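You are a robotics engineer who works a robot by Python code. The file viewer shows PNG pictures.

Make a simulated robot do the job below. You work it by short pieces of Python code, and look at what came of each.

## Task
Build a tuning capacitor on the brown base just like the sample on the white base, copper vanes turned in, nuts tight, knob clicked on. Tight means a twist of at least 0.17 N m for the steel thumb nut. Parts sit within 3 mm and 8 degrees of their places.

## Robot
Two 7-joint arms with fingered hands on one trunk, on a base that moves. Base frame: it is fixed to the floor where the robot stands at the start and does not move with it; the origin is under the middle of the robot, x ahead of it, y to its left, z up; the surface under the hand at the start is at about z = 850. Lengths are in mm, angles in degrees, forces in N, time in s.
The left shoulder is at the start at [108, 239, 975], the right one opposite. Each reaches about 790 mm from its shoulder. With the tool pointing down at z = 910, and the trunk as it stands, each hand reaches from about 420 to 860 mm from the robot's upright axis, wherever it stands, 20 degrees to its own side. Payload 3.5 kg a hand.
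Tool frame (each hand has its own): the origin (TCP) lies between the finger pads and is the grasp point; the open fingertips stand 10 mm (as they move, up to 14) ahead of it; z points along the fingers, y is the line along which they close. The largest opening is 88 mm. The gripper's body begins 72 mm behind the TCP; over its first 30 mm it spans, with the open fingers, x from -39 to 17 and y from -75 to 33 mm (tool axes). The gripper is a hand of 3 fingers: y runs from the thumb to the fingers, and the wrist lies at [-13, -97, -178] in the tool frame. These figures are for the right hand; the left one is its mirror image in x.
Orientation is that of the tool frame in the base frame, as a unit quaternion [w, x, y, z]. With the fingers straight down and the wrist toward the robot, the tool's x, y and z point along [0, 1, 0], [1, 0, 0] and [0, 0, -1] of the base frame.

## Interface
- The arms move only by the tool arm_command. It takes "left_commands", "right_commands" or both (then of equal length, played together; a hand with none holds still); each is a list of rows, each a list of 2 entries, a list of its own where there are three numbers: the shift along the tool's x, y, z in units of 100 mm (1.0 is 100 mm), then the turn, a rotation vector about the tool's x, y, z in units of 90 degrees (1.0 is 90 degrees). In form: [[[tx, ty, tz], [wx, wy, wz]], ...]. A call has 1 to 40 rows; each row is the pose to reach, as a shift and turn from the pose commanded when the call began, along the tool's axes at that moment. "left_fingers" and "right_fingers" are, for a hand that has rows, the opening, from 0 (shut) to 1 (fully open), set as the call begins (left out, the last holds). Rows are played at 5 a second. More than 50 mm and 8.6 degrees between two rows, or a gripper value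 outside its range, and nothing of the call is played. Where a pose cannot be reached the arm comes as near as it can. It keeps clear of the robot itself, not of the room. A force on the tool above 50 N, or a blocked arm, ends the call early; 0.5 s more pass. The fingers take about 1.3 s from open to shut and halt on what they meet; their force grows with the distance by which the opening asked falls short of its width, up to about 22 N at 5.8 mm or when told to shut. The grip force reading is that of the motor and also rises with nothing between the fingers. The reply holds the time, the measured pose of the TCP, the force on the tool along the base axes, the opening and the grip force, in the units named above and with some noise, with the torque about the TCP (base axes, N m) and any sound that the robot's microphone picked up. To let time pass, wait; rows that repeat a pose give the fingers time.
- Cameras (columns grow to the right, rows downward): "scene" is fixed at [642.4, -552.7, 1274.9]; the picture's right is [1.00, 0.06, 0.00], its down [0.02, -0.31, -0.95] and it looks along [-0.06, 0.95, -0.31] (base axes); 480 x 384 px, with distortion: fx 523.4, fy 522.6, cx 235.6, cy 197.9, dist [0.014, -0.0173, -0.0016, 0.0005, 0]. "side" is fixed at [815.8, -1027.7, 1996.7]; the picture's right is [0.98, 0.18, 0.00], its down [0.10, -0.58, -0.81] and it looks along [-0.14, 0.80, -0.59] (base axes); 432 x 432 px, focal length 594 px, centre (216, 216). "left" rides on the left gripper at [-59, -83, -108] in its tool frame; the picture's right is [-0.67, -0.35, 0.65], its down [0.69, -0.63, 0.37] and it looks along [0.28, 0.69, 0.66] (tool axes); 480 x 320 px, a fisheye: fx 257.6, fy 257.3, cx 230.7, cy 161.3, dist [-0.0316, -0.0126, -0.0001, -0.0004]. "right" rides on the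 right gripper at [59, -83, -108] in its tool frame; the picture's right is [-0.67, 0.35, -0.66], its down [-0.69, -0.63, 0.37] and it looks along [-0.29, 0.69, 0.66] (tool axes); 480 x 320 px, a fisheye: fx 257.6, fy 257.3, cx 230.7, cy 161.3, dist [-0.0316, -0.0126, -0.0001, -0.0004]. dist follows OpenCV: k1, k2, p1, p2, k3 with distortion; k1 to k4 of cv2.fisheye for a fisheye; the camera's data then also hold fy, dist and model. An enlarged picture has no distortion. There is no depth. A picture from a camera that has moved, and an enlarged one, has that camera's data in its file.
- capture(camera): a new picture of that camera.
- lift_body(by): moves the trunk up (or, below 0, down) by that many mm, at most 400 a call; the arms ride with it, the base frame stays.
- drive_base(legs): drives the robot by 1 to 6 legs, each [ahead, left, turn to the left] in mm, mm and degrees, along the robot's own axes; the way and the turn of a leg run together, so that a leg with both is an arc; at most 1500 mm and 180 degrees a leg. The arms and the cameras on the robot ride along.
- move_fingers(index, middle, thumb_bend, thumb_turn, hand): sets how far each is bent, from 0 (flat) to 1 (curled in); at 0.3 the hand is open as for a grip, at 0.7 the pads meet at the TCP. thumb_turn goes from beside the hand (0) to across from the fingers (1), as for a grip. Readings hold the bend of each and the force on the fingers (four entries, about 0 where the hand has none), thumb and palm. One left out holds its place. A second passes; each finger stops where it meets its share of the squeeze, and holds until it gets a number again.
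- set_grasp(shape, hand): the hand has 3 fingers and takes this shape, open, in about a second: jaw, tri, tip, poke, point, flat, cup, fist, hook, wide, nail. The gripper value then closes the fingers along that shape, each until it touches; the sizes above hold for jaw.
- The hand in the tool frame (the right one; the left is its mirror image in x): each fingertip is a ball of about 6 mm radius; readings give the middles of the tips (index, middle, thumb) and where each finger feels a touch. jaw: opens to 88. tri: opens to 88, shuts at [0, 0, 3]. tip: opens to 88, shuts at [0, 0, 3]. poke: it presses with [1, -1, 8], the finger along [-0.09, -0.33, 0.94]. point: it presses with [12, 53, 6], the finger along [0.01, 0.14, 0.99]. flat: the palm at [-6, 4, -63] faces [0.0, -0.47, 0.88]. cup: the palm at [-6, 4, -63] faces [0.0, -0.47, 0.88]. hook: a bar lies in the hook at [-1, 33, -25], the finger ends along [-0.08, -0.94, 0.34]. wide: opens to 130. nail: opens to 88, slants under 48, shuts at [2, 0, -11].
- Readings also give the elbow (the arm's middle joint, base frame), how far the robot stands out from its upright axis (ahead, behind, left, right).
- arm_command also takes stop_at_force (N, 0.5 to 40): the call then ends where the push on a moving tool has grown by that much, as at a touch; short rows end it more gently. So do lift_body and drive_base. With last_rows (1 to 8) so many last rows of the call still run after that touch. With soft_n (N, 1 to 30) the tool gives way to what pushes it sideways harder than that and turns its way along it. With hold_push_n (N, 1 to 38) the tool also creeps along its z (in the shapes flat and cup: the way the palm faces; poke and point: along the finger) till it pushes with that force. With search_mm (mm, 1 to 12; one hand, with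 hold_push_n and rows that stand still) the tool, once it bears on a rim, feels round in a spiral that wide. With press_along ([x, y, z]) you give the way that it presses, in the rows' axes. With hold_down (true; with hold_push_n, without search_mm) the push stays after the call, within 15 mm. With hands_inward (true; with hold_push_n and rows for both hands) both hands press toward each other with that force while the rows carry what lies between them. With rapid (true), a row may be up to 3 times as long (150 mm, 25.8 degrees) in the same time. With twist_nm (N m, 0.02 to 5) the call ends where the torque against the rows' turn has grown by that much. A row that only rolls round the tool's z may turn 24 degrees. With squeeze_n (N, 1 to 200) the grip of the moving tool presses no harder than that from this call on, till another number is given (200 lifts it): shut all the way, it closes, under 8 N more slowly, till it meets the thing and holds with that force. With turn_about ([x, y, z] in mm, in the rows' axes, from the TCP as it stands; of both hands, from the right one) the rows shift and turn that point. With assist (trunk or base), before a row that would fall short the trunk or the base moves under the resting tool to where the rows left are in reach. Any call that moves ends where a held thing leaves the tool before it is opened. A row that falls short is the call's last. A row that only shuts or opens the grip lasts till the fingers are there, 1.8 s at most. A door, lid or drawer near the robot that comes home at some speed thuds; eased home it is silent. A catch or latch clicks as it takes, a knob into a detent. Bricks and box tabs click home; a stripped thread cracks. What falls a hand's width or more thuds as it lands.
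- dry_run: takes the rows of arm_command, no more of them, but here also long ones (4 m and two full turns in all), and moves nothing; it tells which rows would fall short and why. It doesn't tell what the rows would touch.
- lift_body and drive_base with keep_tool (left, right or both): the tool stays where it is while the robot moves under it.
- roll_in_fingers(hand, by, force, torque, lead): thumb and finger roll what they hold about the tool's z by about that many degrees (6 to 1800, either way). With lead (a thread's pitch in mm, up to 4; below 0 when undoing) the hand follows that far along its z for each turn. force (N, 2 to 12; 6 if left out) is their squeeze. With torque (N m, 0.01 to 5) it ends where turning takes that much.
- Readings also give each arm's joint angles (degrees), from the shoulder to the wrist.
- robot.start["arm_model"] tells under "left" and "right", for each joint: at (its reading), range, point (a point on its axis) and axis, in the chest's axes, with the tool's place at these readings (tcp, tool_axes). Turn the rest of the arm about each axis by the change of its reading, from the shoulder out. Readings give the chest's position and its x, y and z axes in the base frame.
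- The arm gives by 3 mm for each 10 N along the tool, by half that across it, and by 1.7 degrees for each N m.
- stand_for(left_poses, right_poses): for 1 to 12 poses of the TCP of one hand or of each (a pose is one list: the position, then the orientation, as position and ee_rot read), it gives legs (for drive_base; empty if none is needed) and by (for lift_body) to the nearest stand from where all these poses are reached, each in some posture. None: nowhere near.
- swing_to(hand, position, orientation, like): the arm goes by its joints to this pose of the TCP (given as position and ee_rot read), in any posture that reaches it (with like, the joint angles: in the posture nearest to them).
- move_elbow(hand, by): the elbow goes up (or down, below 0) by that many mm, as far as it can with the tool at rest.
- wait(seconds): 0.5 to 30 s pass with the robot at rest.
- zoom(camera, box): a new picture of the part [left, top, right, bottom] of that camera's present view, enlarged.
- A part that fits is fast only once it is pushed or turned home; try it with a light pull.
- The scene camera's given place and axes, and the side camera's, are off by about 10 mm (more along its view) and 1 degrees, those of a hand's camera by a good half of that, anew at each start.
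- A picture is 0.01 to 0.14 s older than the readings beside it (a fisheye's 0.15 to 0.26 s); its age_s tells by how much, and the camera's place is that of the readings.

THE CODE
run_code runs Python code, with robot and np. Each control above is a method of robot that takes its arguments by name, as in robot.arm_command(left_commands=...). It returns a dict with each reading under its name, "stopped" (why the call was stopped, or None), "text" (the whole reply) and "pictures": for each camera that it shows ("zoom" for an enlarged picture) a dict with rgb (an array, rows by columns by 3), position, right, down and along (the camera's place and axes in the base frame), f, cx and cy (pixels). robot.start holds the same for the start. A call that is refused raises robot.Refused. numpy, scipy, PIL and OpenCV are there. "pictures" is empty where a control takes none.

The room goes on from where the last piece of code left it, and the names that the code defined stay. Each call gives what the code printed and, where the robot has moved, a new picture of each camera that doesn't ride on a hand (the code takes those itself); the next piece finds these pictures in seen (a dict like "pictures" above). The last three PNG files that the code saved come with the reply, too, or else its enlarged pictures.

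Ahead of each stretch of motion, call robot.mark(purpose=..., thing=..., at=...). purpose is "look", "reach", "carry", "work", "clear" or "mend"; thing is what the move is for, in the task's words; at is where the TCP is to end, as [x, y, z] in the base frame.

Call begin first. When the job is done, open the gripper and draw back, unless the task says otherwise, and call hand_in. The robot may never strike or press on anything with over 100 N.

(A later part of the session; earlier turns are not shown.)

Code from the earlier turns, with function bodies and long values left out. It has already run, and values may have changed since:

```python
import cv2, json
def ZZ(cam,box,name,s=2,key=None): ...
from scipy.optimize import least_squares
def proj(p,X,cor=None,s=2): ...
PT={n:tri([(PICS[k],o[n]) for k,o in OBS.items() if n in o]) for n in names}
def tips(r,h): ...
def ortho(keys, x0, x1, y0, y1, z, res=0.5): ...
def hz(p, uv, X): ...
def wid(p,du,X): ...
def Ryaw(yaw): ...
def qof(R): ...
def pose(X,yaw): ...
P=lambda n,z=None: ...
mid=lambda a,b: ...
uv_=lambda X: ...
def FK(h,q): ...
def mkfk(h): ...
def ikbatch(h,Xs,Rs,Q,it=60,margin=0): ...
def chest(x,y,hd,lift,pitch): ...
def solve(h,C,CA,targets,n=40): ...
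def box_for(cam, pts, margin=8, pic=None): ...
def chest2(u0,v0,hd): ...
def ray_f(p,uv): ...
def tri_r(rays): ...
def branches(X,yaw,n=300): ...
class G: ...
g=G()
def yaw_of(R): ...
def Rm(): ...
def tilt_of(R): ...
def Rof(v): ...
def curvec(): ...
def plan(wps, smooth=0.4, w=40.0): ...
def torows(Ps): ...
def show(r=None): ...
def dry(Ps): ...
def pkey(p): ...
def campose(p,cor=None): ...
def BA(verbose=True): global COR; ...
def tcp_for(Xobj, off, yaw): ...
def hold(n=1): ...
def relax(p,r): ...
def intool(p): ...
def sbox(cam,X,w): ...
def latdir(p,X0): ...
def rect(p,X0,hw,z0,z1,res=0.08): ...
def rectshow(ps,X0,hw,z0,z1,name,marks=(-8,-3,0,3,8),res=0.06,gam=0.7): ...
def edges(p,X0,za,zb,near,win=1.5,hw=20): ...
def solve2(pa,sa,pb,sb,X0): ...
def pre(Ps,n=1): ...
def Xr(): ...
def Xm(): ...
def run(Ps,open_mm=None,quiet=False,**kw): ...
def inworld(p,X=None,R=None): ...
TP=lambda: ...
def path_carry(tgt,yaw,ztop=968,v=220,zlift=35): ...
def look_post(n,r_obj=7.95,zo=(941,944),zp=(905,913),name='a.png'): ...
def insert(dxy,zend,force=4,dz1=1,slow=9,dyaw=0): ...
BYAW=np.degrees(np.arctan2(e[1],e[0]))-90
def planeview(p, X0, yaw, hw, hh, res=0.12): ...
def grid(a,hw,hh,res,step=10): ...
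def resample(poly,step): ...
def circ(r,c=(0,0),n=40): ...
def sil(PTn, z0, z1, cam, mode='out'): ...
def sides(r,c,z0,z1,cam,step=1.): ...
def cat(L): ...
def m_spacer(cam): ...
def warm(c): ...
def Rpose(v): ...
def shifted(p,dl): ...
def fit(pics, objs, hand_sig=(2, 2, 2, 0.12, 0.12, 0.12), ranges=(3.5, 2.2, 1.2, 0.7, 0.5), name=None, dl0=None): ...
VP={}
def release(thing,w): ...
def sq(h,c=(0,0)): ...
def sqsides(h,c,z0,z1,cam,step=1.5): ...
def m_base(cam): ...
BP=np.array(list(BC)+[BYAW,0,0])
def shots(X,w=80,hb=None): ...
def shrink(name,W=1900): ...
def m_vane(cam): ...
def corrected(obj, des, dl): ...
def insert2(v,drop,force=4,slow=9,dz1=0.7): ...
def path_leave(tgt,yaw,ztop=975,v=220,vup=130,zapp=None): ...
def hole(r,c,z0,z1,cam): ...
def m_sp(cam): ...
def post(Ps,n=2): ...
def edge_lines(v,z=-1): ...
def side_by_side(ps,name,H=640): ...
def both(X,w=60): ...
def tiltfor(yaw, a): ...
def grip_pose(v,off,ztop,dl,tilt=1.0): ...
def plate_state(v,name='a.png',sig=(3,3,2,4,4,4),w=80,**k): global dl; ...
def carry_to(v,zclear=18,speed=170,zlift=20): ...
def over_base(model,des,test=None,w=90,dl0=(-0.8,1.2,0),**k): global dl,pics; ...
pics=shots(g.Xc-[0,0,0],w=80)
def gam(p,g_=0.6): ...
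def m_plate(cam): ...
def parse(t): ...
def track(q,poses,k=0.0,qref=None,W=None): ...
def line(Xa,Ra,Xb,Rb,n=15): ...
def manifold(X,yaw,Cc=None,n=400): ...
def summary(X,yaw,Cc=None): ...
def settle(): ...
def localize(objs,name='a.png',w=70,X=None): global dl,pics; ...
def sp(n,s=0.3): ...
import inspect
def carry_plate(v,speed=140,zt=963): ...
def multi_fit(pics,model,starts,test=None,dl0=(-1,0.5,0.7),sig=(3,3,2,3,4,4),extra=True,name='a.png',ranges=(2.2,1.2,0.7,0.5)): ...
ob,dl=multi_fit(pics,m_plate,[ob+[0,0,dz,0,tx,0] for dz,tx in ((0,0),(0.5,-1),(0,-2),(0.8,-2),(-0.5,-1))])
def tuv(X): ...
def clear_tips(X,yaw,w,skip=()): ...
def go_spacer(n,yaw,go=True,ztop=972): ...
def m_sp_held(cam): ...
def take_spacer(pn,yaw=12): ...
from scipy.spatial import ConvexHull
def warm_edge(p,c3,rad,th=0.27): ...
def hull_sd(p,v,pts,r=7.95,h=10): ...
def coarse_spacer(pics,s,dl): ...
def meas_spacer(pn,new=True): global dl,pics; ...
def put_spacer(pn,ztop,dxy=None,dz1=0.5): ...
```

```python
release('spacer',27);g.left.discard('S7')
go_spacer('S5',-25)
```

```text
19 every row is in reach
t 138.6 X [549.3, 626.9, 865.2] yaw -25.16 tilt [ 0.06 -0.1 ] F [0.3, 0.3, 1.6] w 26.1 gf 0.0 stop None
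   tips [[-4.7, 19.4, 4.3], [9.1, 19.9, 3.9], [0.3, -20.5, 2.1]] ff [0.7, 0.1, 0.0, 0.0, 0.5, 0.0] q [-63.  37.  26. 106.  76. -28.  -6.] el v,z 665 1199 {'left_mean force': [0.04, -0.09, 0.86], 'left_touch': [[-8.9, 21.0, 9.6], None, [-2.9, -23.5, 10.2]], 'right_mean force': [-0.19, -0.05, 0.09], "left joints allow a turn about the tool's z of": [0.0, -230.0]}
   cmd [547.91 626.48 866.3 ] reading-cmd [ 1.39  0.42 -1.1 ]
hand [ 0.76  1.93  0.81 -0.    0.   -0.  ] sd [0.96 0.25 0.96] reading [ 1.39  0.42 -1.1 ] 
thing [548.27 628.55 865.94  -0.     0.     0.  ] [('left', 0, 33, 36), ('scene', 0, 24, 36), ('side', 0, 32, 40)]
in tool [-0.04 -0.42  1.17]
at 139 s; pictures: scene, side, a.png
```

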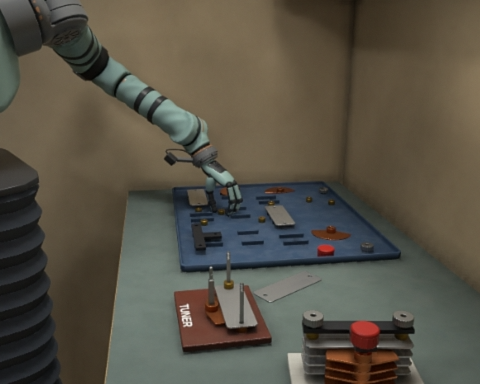

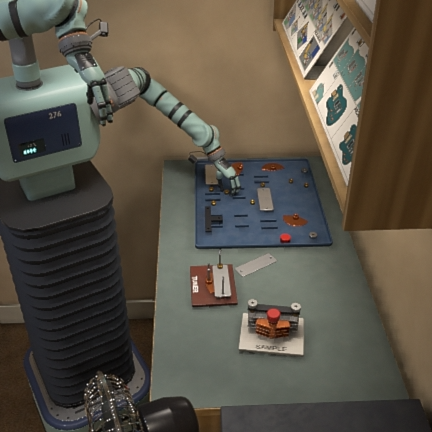

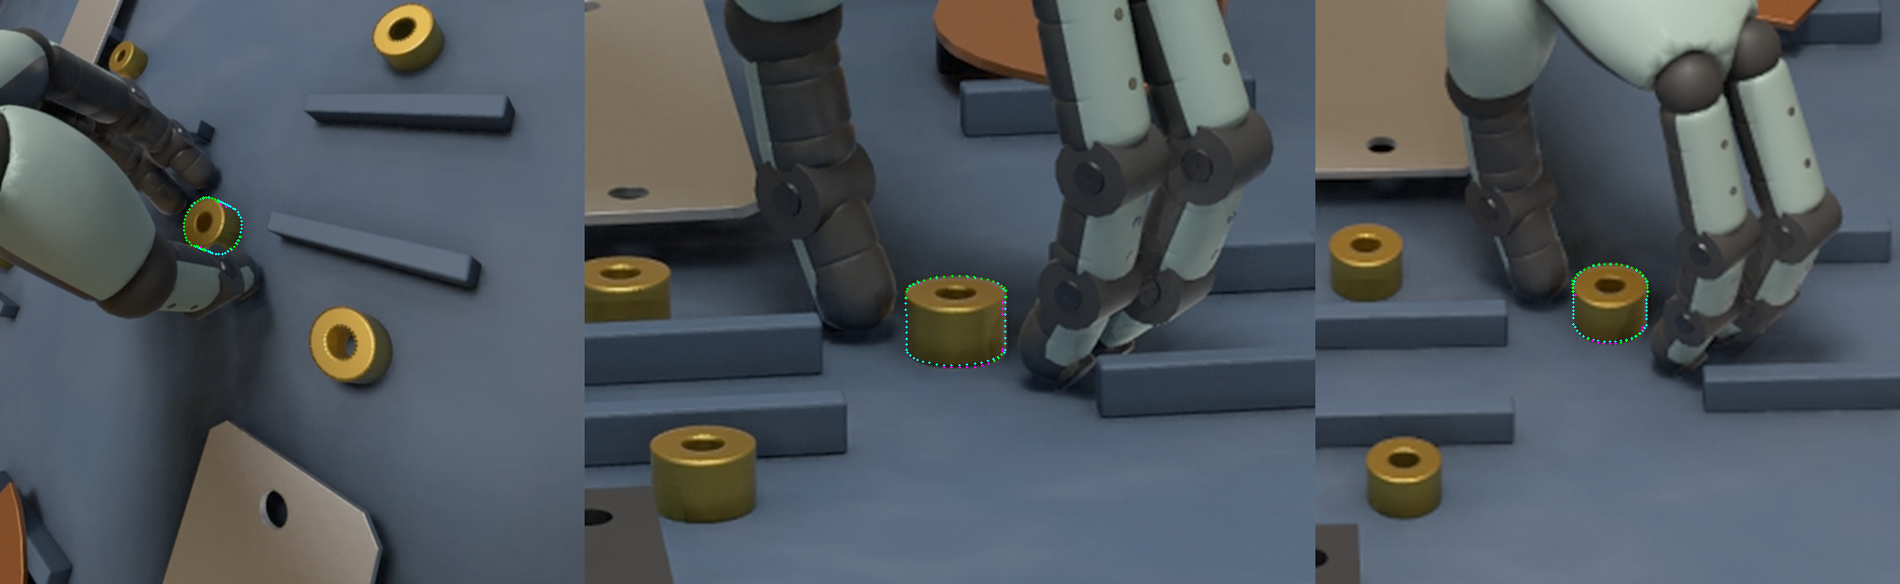

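```python
def take_spacer(pn,yaw=12,adj=None):
    v=curvec()
    if adj is not None: v[:3]+=g.Rc@np.array(adj,float)
    robot.mark(purpose='reach',thing='spacer',at=list(v[:3]))
    r=run(np.repeat([v],2,0),open_mm=0,squeeze_n=10)
    if not (6<r['left_width']<18 and r['left_finger_force']>5): print('GRIP?');return None
    T=np.array(r['left_fingertips']);g.inh=np.array([3.8,(T[:2,1].mean()+T[2,1])/2+0.8,2.5])
    tgt=tcp_for(P(pn,949),g.inh,yaw)-g.hb
    Ps=path_carry(tgt,yaw);t=dry(Ps);print(len(Ps),t.split('\n')[0])
    if not t.startswith('every row'): print(t);return None
    robot.mark(purpose='carry',thing='spacer',at=list(tgt))
    run(Ps)
    return meas_spacer(pn)
g.hb=np.array([-1.2,1.0,0.5])
take_spacer('pR',adj=(-1.8,0,-0.8));
```

```text
t 139.5 X [549.4, 625.5, 867.2] yaw -25.16 tilt [ 0.06 -0.1 ] F [-0.9, 0.7, 0.5] w 4.2 gf 4.5 stop None
   tips [[-4.4, 8.9, 4.0], [8.7, 9.7, 4.5], [-1.0, -12.4, 3.0]] ff [1.0, 1.6, 0.0, 0.0, 2.2, 0.0] q [-63.  37.  26. 107.  75. -28.  -6.] el v,z 668 1195 {'left_touch': [[-3.6, 5.0, 3.8], [6.6, 6.0, 3.7], [2.4, -8.4, 3.6]], "left joints allow a turn about the tool's z of": [0.0, -230.0]}
   cmd [547.15 624.85 867.1 ] reading-cmd [2.25 0.65 0.1 ]
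GRIP?
at 139 s; pictures: scene, side
```

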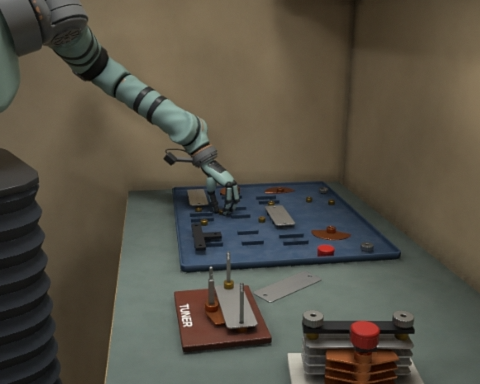

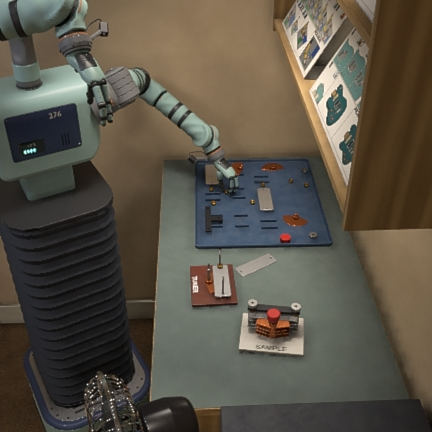

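```python
settle();show()
o=localize([sp('S5',1.5)],w=50);print('in tool',(o[0][:3]-g.Xc-dl[:3])@g.Rc)
```

```text
t 140.0 X [549.4, 625.7, 866.9] yaw -25.16 tilt [ 0.06 -0.1 ] F [0.4, -0.3, 0.8] w 7.5 gf 6.6 stop None
   tips [[-4.6, 8.2, 2.4], [9.9, 10.9, 4.3], [-0.4, -9.7, 1.9]] ff [3.7, 3.9, 0.0, 0.1, 6.0, 0.1] q [-63.  37.  26. 107.  75. -28.  -6.] el v,z 668 1195 {'left_mean force': [0.21, 0.11, 0.66], 'left_touch': [[-1.7, 6.4, 3.2], [7.7, 7.5, 4.1], [1.3, -5.8, 1.6]], 'right_mean force': [-0.04, 0.19, 0.07]}
hand [ 1.13  1.07  1.23  0.   -0.   -0.  ] sd [1.43 0.36 1.42] reading [ 2.25  0.85 -0.2 ] 
thing [551.91 629.95 865.92  -0.     0.     0.  ] [('left', 0, 13, 16), ('scene', 0, 15, 17), ('side', 0, 11, 14)]
in tool [5.18 1.59 2.4 ]
at 140 s; pictures: scene, side, a.png
```

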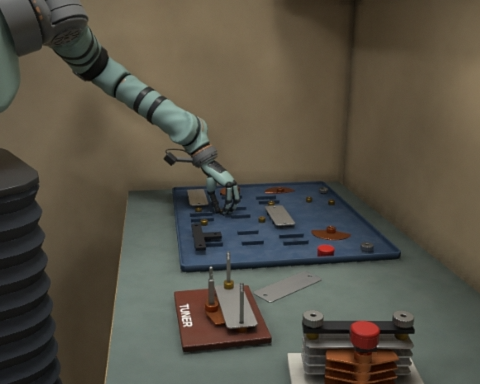

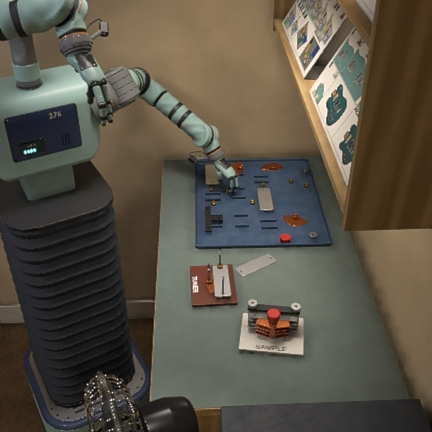

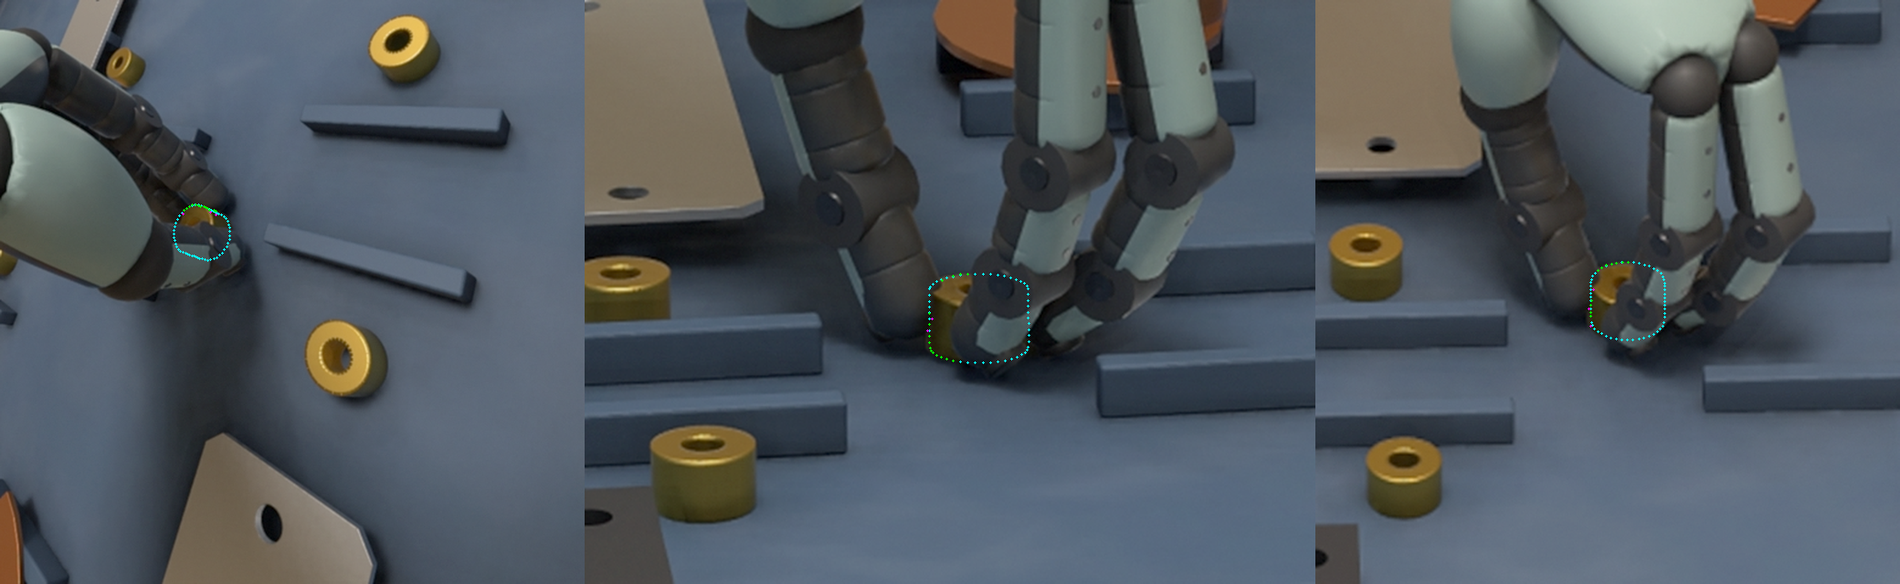

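```python
def carry_spacer(pn,yaw=12):
    T=np.array(g.r['left_fingertips']);g.inh=np.array([4.0,(T[:2,1].mean()+T[2,1])/2+1.0,3.0])
    tgt=tcp_for(P(pn,949),g.inh,yaw)-g.hb
    Ps=path_carry(tgt,yaw);t=dry(Ps);print(len(Ps),t.split('\n')[0])
    if not t.startswith('every row'): print(t);return None
    robot.mark(purpose='carry',thing='spacer',at=list(tgt))
    run(Ps)
    return meas_spacer(pn)
def take_spacer(pn,yaw=12,adj=None):
    v=curvec()
    if adj is not None: v[:3]+=g.Rc@np.array(adj,float)
    robot.mark(purpose='reach',thing='spacer',at=list(v[:3]))
    r=run(np.repeat([v],2 if adj is None else 4,0),open_mm=0,squeeze_n=10)
    if not (5<r['left_width']<18 and r['left_finger forces'][4]>4): print('GRIP?');return None
    return carry_spacer(pn,yaw)
carry_spacer('pR');
```

```text
20 every row is in reach
t 144.9 X [621.8, 118.1, 950.4] yaw 11.61 tilt [-0.14 -0.18] F [-0.1, -0.1, 0.3] w 7.5 gf 9.5 stop None
   tips [[-5.4, 5.6, 2.0], [8.4, 11.5, 3.9], [-0.4, -9.7, 1.9]] ff [5.0, 8.4, 0.0, 0.0, 8.3, 0.0] q [  23.    9.   -3.   97.   22. -128.  107.] el v,z 256 1024 {'left_mean force': [-0.12, 0.18, -0.19], 'left_touch': [[-2.6, 3.9, 3.5], [6.7, 8.0, 3.3], [1.2, -5.8, 1.6]], 'right_mean force': [-0.08, 0.06, -0.01], "left joints allow a turn about the tool's z of": [330.0, -80.0]}
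   cmd [621.42 118.35 951.5 ] reading-cmd [ 0.38 -0.25 -1.1 ]
hand [-1.23  0.9  -0.48] [0.2  0.21 0.4 ] coarse [616.22 122.39 950.15]
spacer [615.7  122.45 949.78  -0.    -2.08  -0.62] sd [0.14 0.23 0.18 0.01 1.21 1.56] 
base [ 0.04  0.03 -0.02  0.01  0.    0.  ] hand [-1.18  0.91 -0.36] [('left', 0, 11, 15), ('left', 1, 41, 44), ('scene', 0, 10, 15), ('scene', 1, 43, 49), ('side', 0, 8, 13), ('side', 1, 137, 143), ('left', 1, 156, 168)] 
in tool [ 4.06 -3.78  1.36] post-bottom [ 4.49  1.37 -3.52] coarse [  4.07   1.06 -13.88]
at 145 s; pictures: scene, side, a.png
```

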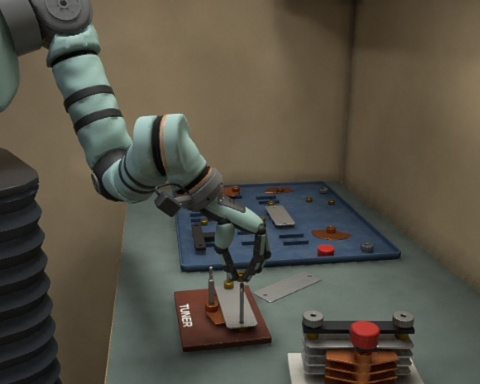

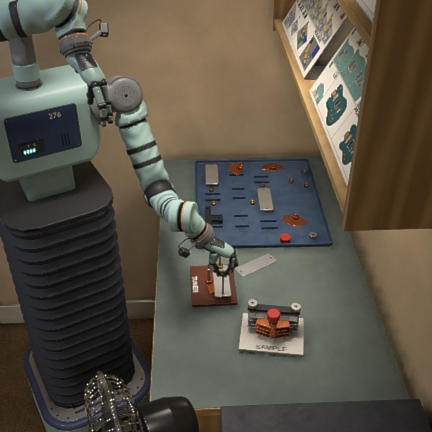

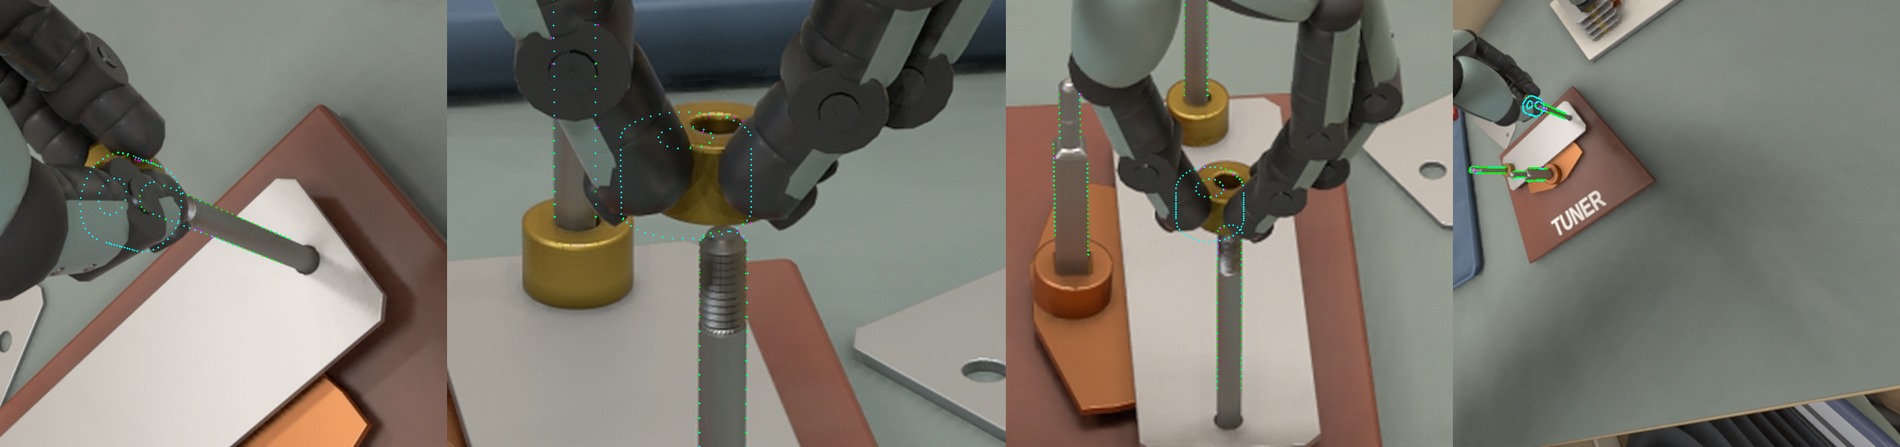

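```python
def warm_edge(p,c3,rad,th=0.27):
    a=cv2.GaussianBlur(p['rgb'].astype(np.float32),(0,0),1.0);d=a[...,0]-a[...,2]
    m=((d/(a.sum(-1)+1e-6))>th)&(d>25)&(a[...,1]>0.6*a[...,0])
    uv=proj(p,c3,s=1);o,Rc=campose(p);ppm=p['f']/((c3-o)@Rc[:,2]);yy,xx=np.indices(m.shape)
    m&=np.hypot(xx-uv[0],yy-uv[1])<rad*ppm
    m=cv2.morphologyEx(m.astype(np.uint8),cv2.MORPH_OPEN,np.ones((3,3),np.uint8))
    cs,_=cv2.findContours(m,cv2.RETR_EXTERNAL,cv2.CHAIN_APPROX_NONE);cs=[c[:,0] for c in cs if len(c)>25 and np.linalg.norm(c[:,0].mean(0)-uv)<10.5*ppm]
    return (np.vstack(cs)+0.5 if cs else np.zeros((0,2))),ppm
g.inh=np.array([6,-0.5,1.5]);meas_spacer('pR',new=False);
```

```text
hand [-1.23  0.9  -0.48] [0.2  0.21 0.4 ] coarse [619.23 124.6  949.72]
spacer [619.46 125.21 950.03   0.    -2.74   0.75] sd [0.12 0.18 0.12 0.01 0.69 1.16] 
base [ 0.05  0.01 -0.01  0.02  0.    0.  ] hand [-1.17  0.86 -0.09] [('left', 0, 9, 10), ('left', 1, 43, 45), ('scene', 0, 25, 25), ('scene', 1, 42, 49), ('side', 0, 26, 30), ('side', 1, 139, 143), ('left', 0, 5, 6), ('left', 1, 155, 166)] 
in tool [6.04 0.47 1.38] post-bottom [ 0.97 -1.28 -3.77] coarse [  1.07  -1.15 -13.45]
at 145 s; pictures: a.png
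```

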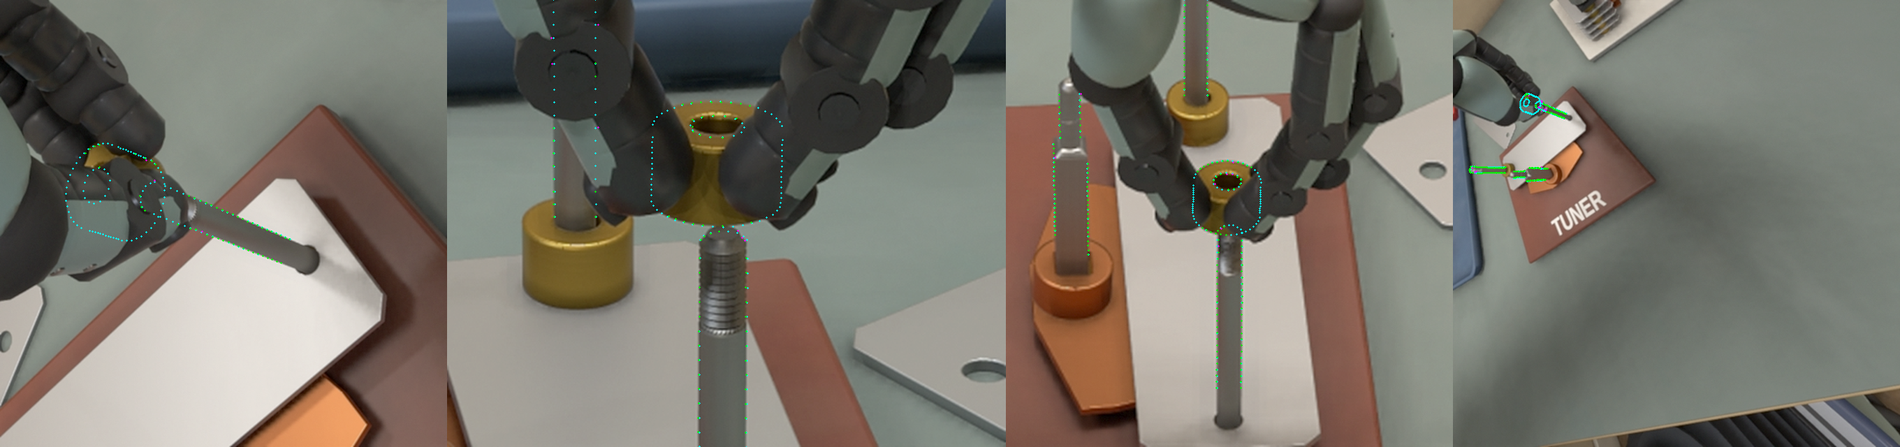

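```python
ok=put_spacer('pR',884.6);print(ok)
```

```text
t 148.6 X [622.9, 116.8, 884.4] yaw 11.61 tilt [-0.14 -0.18] F [-0.3, 1.3, 0.5] w 7.7 gf 10.7 stop None
   tips [[-5.4, 5.6, 2.0], [8.6, 11.5, 3.4], [-0.8, -10.7, 1.6]] ff [3.0, 8.7, 0.1, 0.0, 8.3, 0.0] q [  21.   14.  -11.   88.   20. -116.  112.] el v,z 272 1024 {'left_touch': [[-2.2, 3.1, 1.3], [7.8, 8.1, 2.8], [1.6, -5.9, 1.4]], "left joints allow a turn about the tool's z of": [190.0, -70.0]}
   cmd [622.36 116.93 886.37] reading-cmd [ 0.54 -0.13 -1.97]
zend 886.3712814056571
True
at 149 s; pictures: scene, side, a.png
```

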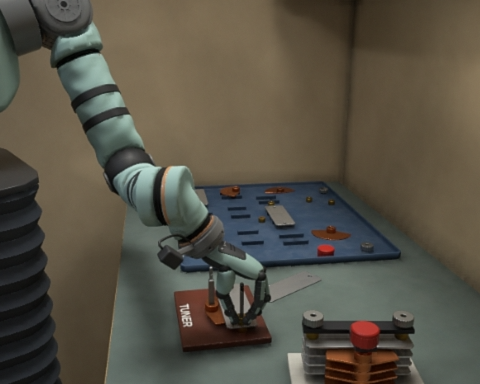

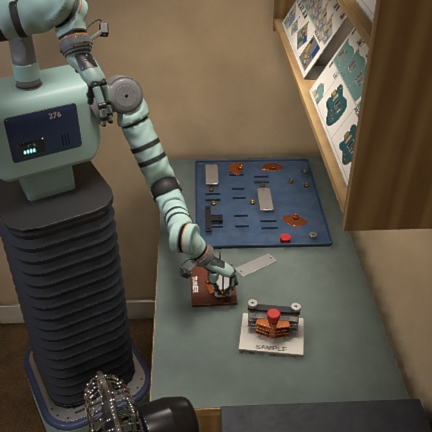

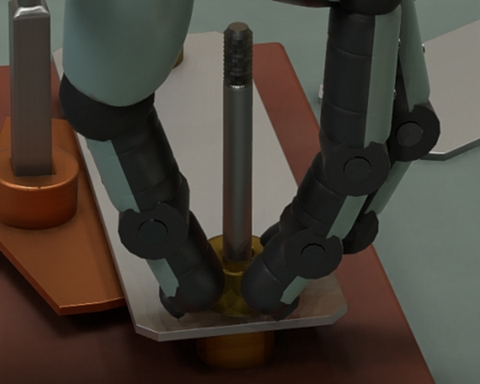

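```python
g.left.discard('S5')
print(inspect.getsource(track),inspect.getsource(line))
def chain(wps):
    Ps=np.array([list(w)+[0,0] for w in wps],float);out=[];c=curvec()
    for v in Ps:
        n=max(1,int(np.ceil(abs(v[3]-c[3])/45)))
        out+=[c+(v-c)*(k+1)/n for k in range(n)];c=v
    return dry(np.array(out))
X=Xm()
for n,ys in (('V1',(-70,-55)),('V3',(30,45,60,90,105)),('V4',(60,75,90,105,120,-75,-90))):
    v=VP[n];D=(BYAW-v[3]+180)%360-180
    for y in ys:
        yp=y+D if abs(y+D)<150 else y+D+360
        t=chain([(X[0],X[1],972,12),(v[0],v[1],v[2]+30,y),(v[0],v[1],v[2],y),(v[0],v[1],v[2]+30,y),(573,167,965,yp),(573,167,890,yp)])
        print(n,y,round(yp),t.split('\n')[0][:170]);print('     ',summary(v[:3],y));print('     ',summary([573,167,900],yp))
```

```text
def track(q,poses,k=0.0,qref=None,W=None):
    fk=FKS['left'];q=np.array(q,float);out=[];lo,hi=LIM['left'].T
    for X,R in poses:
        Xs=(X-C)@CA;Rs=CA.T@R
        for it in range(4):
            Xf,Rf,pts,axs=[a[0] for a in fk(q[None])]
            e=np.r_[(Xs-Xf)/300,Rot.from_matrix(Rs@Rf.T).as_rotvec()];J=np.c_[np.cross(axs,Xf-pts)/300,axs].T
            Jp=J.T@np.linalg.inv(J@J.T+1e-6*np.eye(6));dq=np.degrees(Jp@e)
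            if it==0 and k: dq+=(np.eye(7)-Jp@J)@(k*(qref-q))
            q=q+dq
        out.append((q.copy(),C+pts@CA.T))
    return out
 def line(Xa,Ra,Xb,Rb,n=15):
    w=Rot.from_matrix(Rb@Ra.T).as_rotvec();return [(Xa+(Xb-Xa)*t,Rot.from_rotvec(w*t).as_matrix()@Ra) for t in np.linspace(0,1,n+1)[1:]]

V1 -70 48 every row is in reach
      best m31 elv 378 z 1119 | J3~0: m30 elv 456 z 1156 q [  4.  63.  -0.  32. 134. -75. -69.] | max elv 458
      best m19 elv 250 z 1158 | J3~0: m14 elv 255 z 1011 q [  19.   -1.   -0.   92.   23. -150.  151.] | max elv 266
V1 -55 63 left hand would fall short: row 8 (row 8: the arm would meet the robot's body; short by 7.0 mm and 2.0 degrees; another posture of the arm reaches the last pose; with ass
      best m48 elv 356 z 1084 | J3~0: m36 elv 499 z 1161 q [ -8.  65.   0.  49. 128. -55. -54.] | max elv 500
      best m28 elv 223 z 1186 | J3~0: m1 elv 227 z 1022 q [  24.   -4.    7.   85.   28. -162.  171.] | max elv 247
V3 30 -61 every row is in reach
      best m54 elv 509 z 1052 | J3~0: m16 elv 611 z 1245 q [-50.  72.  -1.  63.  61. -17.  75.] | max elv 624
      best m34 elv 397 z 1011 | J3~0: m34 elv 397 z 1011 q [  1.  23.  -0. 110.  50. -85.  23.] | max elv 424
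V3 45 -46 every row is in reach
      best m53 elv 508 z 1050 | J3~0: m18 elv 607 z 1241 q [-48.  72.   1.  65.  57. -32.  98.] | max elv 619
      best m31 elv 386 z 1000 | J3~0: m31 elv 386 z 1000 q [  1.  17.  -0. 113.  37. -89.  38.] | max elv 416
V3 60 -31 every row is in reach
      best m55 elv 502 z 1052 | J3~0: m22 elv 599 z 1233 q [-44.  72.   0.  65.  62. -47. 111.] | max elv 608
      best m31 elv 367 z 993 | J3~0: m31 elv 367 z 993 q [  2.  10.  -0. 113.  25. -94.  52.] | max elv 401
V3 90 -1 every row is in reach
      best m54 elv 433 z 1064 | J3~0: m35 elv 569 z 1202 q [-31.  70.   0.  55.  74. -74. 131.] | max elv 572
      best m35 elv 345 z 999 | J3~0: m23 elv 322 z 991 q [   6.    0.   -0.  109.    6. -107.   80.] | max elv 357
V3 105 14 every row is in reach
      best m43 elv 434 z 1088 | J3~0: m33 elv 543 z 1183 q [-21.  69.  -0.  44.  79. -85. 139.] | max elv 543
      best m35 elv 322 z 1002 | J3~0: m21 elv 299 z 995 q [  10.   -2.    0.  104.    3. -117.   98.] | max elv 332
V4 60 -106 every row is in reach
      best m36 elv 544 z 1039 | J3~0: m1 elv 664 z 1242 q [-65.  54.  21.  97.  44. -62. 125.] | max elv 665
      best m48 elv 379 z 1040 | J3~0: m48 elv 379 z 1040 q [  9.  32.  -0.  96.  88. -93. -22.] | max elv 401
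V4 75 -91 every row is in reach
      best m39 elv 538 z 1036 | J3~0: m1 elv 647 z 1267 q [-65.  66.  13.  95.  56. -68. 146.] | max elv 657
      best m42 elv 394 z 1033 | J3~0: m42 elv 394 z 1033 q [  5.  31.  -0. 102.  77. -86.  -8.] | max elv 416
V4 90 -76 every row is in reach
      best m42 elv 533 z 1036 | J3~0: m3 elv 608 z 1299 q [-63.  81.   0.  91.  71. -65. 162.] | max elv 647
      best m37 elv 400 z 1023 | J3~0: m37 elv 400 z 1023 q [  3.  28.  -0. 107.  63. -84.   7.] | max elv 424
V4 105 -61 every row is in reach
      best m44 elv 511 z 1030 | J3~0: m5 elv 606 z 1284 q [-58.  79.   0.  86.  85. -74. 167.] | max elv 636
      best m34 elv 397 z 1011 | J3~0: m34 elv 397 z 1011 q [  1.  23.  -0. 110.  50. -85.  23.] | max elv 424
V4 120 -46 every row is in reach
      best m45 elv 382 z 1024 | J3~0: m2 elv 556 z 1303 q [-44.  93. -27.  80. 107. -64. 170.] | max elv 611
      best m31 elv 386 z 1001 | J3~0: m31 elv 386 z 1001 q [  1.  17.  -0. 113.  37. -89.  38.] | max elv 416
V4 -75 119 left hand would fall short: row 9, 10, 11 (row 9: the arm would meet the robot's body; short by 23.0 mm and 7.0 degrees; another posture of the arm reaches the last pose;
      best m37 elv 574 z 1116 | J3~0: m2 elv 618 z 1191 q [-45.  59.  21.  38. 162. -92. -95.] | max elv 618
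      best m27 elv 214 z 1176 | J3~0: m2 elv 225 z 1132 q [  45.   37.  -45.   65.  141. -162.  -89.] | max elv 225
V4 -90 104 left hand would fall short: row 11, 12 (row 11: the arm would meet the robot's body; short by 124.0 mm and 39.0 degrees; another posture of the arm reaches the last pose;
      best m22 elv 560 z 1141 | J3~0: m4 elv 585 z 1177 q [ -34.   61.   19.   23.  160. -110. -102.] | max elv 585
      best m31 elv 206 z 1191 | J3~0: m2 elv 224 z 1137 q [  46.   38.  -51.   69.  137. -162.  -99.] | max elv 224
at 149 s; pictures: scene, side
```

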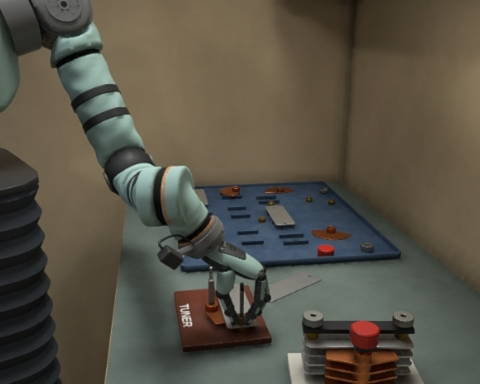

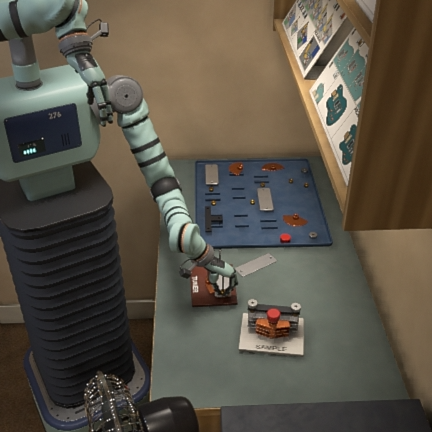

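```python
GOFF=np.array([1.2,-1.0,0])
def go_vane(n,yaw,ztop=972,go=True):
    v=VP[n];tgt=tcp_for(v[:3]+[0,0,0.2],GOFF,yaw)-np.array([0.6,0.3,0])
    Ps=path_leave(tgt,yaw,ztop=ztop);t=dry(Ps);print(len(Ps),t.split('\n')[0])
    if not t.startswith('every row') or not go: print(t);return False
    robot.mark(purpose='reach',thing='copper vane',at=list(tgt))
    run(Ps,open_mm=31,squeeze_n=14)
    o=localize([(m_vane,v,(1,1,.3,1.5,.5,.5),None)],w=70);print('in tool',(o[0][:3]-g.Xc-dl[:3])@g.Rc);g.ob=o[0];return True
release('spacer',27)
go_vane('V3',104)
```

```text
26 every row is in reach
t 156.0 X [689.8, 813.3, 868.2] yaw 103.89 tilt [-0.1  -0.13] F [-0.3, 0.6, -0.7] w 29.9 gf 0.2 stop None
   tips [[-4.8, 21.9, 2.8], [10.5, 21.6, 2.7], [0.2, -22.0, 3.4]] ff [0.0, 0.0, 0.0, 0.1, 0.0, 0.0] q [ -9.  47.  56.  46.  26. -99. 120.] el v,z 506 1103 {'left_mean force': [-0.01, 0.13, 0.21], 'right_mean force': [0.1, 0.12, -0.03], "left joints allow a turn about the tool's z of": [120.0, -10.0]}
   cmd [689.91 813.15 868.04] reading-cmd [-0.11  0.15  0.16]
hand [ 1.3   1.05  1.43 -0.04  0.01 -0.01] sd [0.27 0.48 0.48] reading [-0.11  0.15  0.16] 
thing [689.67 813.06 868.23 105.77  -1.5   -0.25] [('left', 0, 62, 74), ('scene', 0, 70, 101), ('side', 0, 69, 85)]
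in tool [ 1.78 -0.74  1.24]
at 156 s; pictures: scene, side, a.png
```

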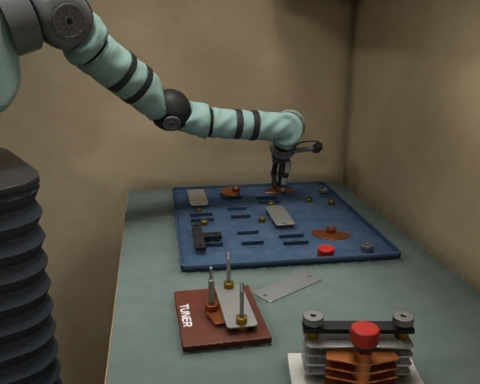

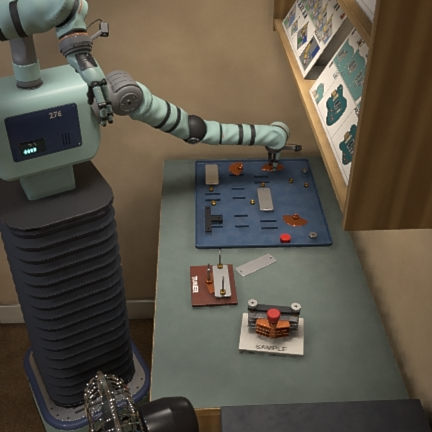

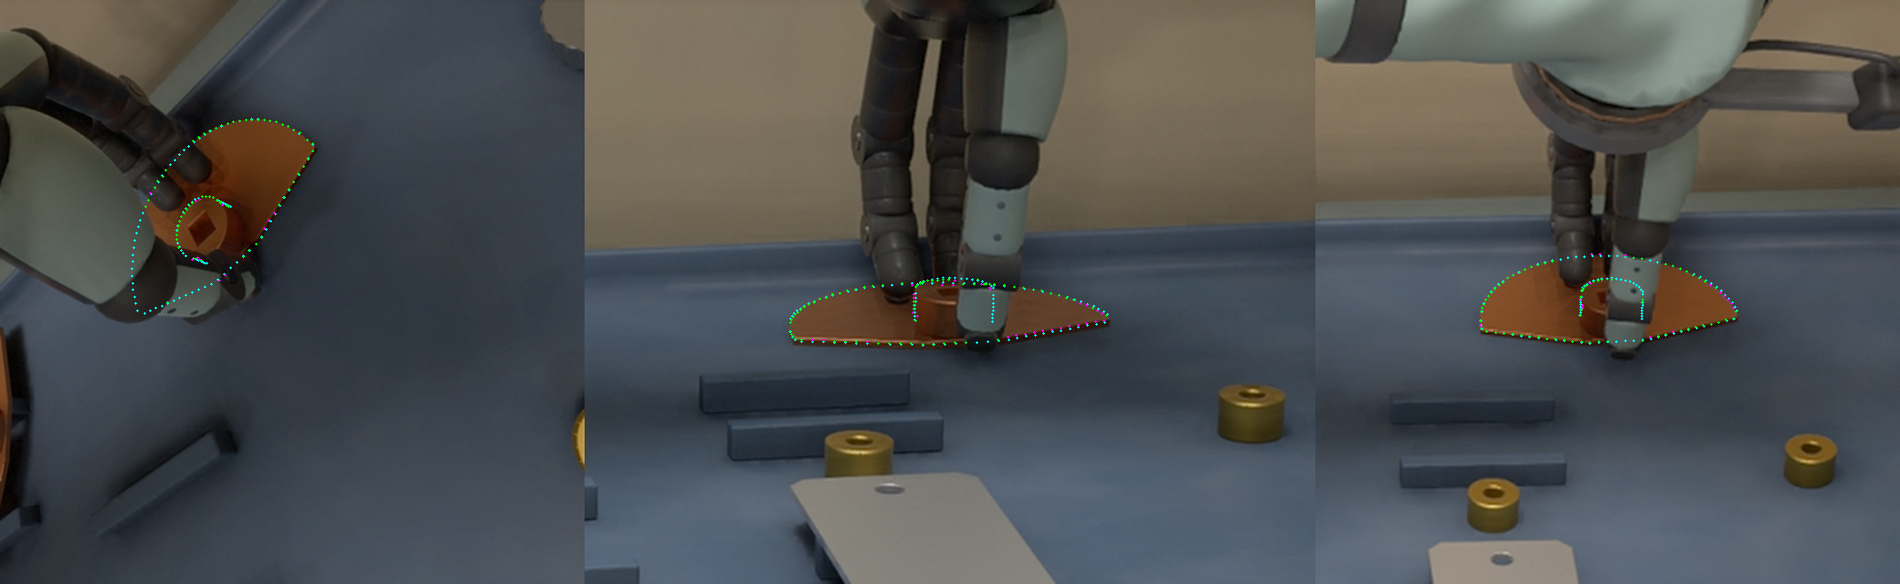

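```python
def take_vane(n,inh=(3.5,0.6,1.2),D=None):
    robot.mark(purpose='reach',thing='copper vane',at=list(Xm()))
    r=run(hold(2),open_mm=0,squeeze_n=14)
    if not (8<r['left_width']<24 and r['left_finger forces'][4]>5): print('GRIP?');return None
    D=D if D is not None else (BYAW-g.ob[3]+180)%360-180
    yaw=yaw_of(g.Rc)+D;g.des=np.array([*PT['sh'][:2],953.5,BYAW,0,0])
    tgt=tcp_for(g.des[:3],inh,yaw)-g.hb
    Ps=path_carry(tgt,yaw,ztop=972,v=200);t=dry(Ps);print(len(Ps),t.split('\n')[0])
    if not t.startswith('every row'): print(t);return None
    robot.mark(purpose='carry',thing='copper vane',at=list(tgt))
    run(Ps)
    g.ob=over_base(m_vane,g.des,dl0=g.hb);print('in tool',(g.ob[:3]-g.Xc-dl[:3])@g.Rc,'des-ob',g.des-g.ob)
take_vane('V3')
```

```text
t 157.6 X [689.8, 813.2, 868.3] yaw 103.89 tilt [-0.1  -0.13] F [-0.2, 0.7, -0.4] w 10.2 gf 10.1 stop None
   tips [[-6.0, 10.3, 4.3], [9.4, 11.7, 3.8], [0.2, -13.7, 2.7]] ff [5.8, 4.4, 0.1, 0.0, 9.4, 0.0] q [ -9.  47.  56.  46.  26. -99. 120.] el v,z 506 1103 {'left_mean force': [0.14, -0.02, 0.0], 'left_touch': [[-2.8, 7.7, 4.3], [6.4, 8.0, 3.8], [0.7, -9.8, 3.2]], 'right_mean force': [-0.07, -0.08, -0.17], "left joints allow a turn about the tool's z of": [120.0, -10.0]}
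   cmd [689.91 813.15 868.04] reading-cmd [-0.11  0.05  0.26]
25 every row is in reach
t 163.5 X [574.2, 162.2, 954.0] yaw 12.50 tilt [-0.16 -0.02] F [-0.2, 0.4, -0.1] w 10.7 gf 14.7 stop None
   tips [[-6.0, 10.9, 3.0], [9.4, 10.8, 2.4], [-0.6, -12.8, 2.3]] ff [8.6, 7.8, 0.0, 0.0, 13.1, 0.0] q [  14.    8.   -7.  112.   27. -139.  114.] el v,z 302 1005 {'left_mean force': [0.03, -0.22, -0.89], 'left_touch': [[-3.9, 7.3, 3.4], [6.4, 9.4, 2.9], [-0.1, -10.0, 2.3]], 'right_mean force': [0.02, 0.11, -0.06], "left joints allow a turn about the tool's z of": [340.0, -30.0]}
   cmd [574.73 162.65 954.2 ] reading-cmd [-0.53 -0.45 -0.2 ]
thing [573.71 165.42 952.91   9.39  -1.25   2.15] sd [0.06 0.15 0.11 0.19 0.1  0.18] 
base [ 0.02  0.04 -0.02  0.02  0.   -0.  ] hand [-0.94  0.73  0.25] [('left', 0, 56, 77), ('left', 1, 110, 121), ('scene', 0, 75, 85), ('scene', 1, 88, 90), ('side', 0, 67, 89), ('side', 1, 96, 111)]
in tool [2.01 0.35 1.54] des-ob [-0.33  1.78  0.59  4.63  1.25 -2.15]
at 163 s; pictures: scene, side, a.png
```

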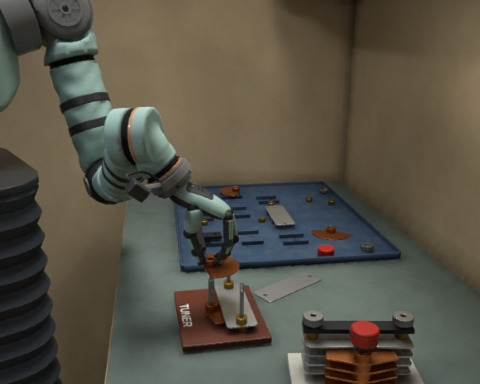

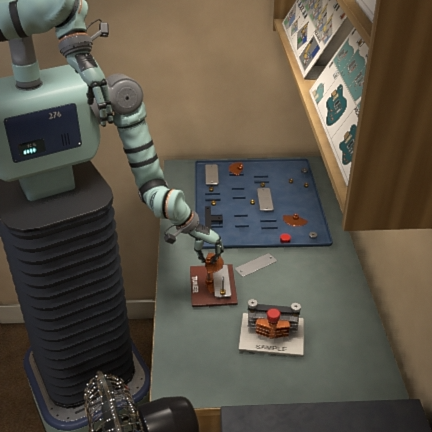

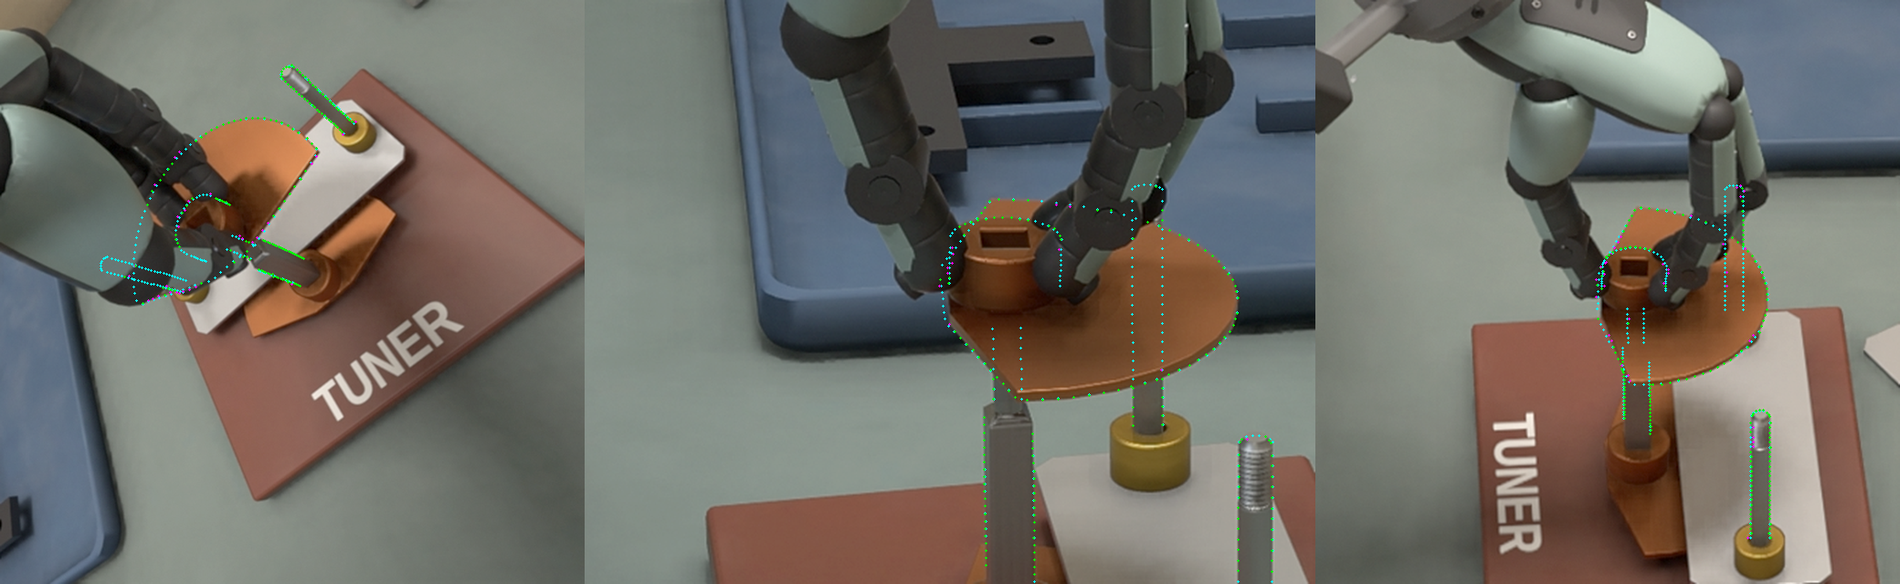

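```python
def seated_yaw(z):
    o,_,sd=fit(pics,[(m_vane,[*PT['sh'][:2],z,BYAW,0,0],(.2,.2,.2,4,.3,.3),None),(m_base,BP,(.1,.1,.1,.1,.01,.01),None)],dl0=dl,ranges=(1.5,0.8,0.5))
    print('seated',o[0],sd[9],g.fitinfo);return o[0][3]
y1=seated_yaw(878.3)
def put_vane(ztop,yaw=None):
    d=g.des.copy();d[2]=g.ob[2];d[4]=-0.6
    if yaw is not None: d[3]=yaw
    v=corrected(g.ob,d,dl);drop=g.ob[2]-ztop-0.6;print(v,drop)
    robot.mark(purpose='carry',thing='copper vane',at=[v[0],v[1],v[2]-drop])
    r=insert2(v,drop)
    ZZ('scene',sbox('scene',P('sh',ztop+15),80),'a.png',s=2)
if abs(y1-BYAW)<2.5: put_vane(890.3)
```

```text
seated [573.74 167.31 878.36  14.98  -0.16  -0.19] 0.20856907684519502 [('left', 0, 72, 87), ('left', 1, 109, 121), ('scene', 0, 8, 9), ('scene', 1, 88, 90), ('side', 0, 59, 85), ('side', 1, 97, 112)]
[574.51 164.43 954.18  16.89   0.81  -2.04] 62.007144801922344
t 167.4 X [574.8, 163.1, 892.1] yaw 16.50 tilt [ 1.01 -1.9 ] F [0.5, 0.4, -0.8] w 11.5 gf 14.3 stop None
   tips [[-5.4, 9.9, 3.3], [9.4, 10.8, 2.4], [-0.6, -12.8, 2.3]] ff [8.6, 8.2, 0.0, 0.0, 12.9, 0.0] q [  11.   12.  -13.  102.   20. -128.  121.] el v,z 319 1002 {'left_touch': [[-2.8, 7.6, 2.8], [6.7, 7.8, 3.2], [0.2, -10.6, 1.6]], "left joints allow a turn about the tool's z of": [350.0, -50.0]}
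   cmd [574.51 164.43 892.17] wanted z 892.1717423169387
at 167 s; pictures: scene, side, a.png
```

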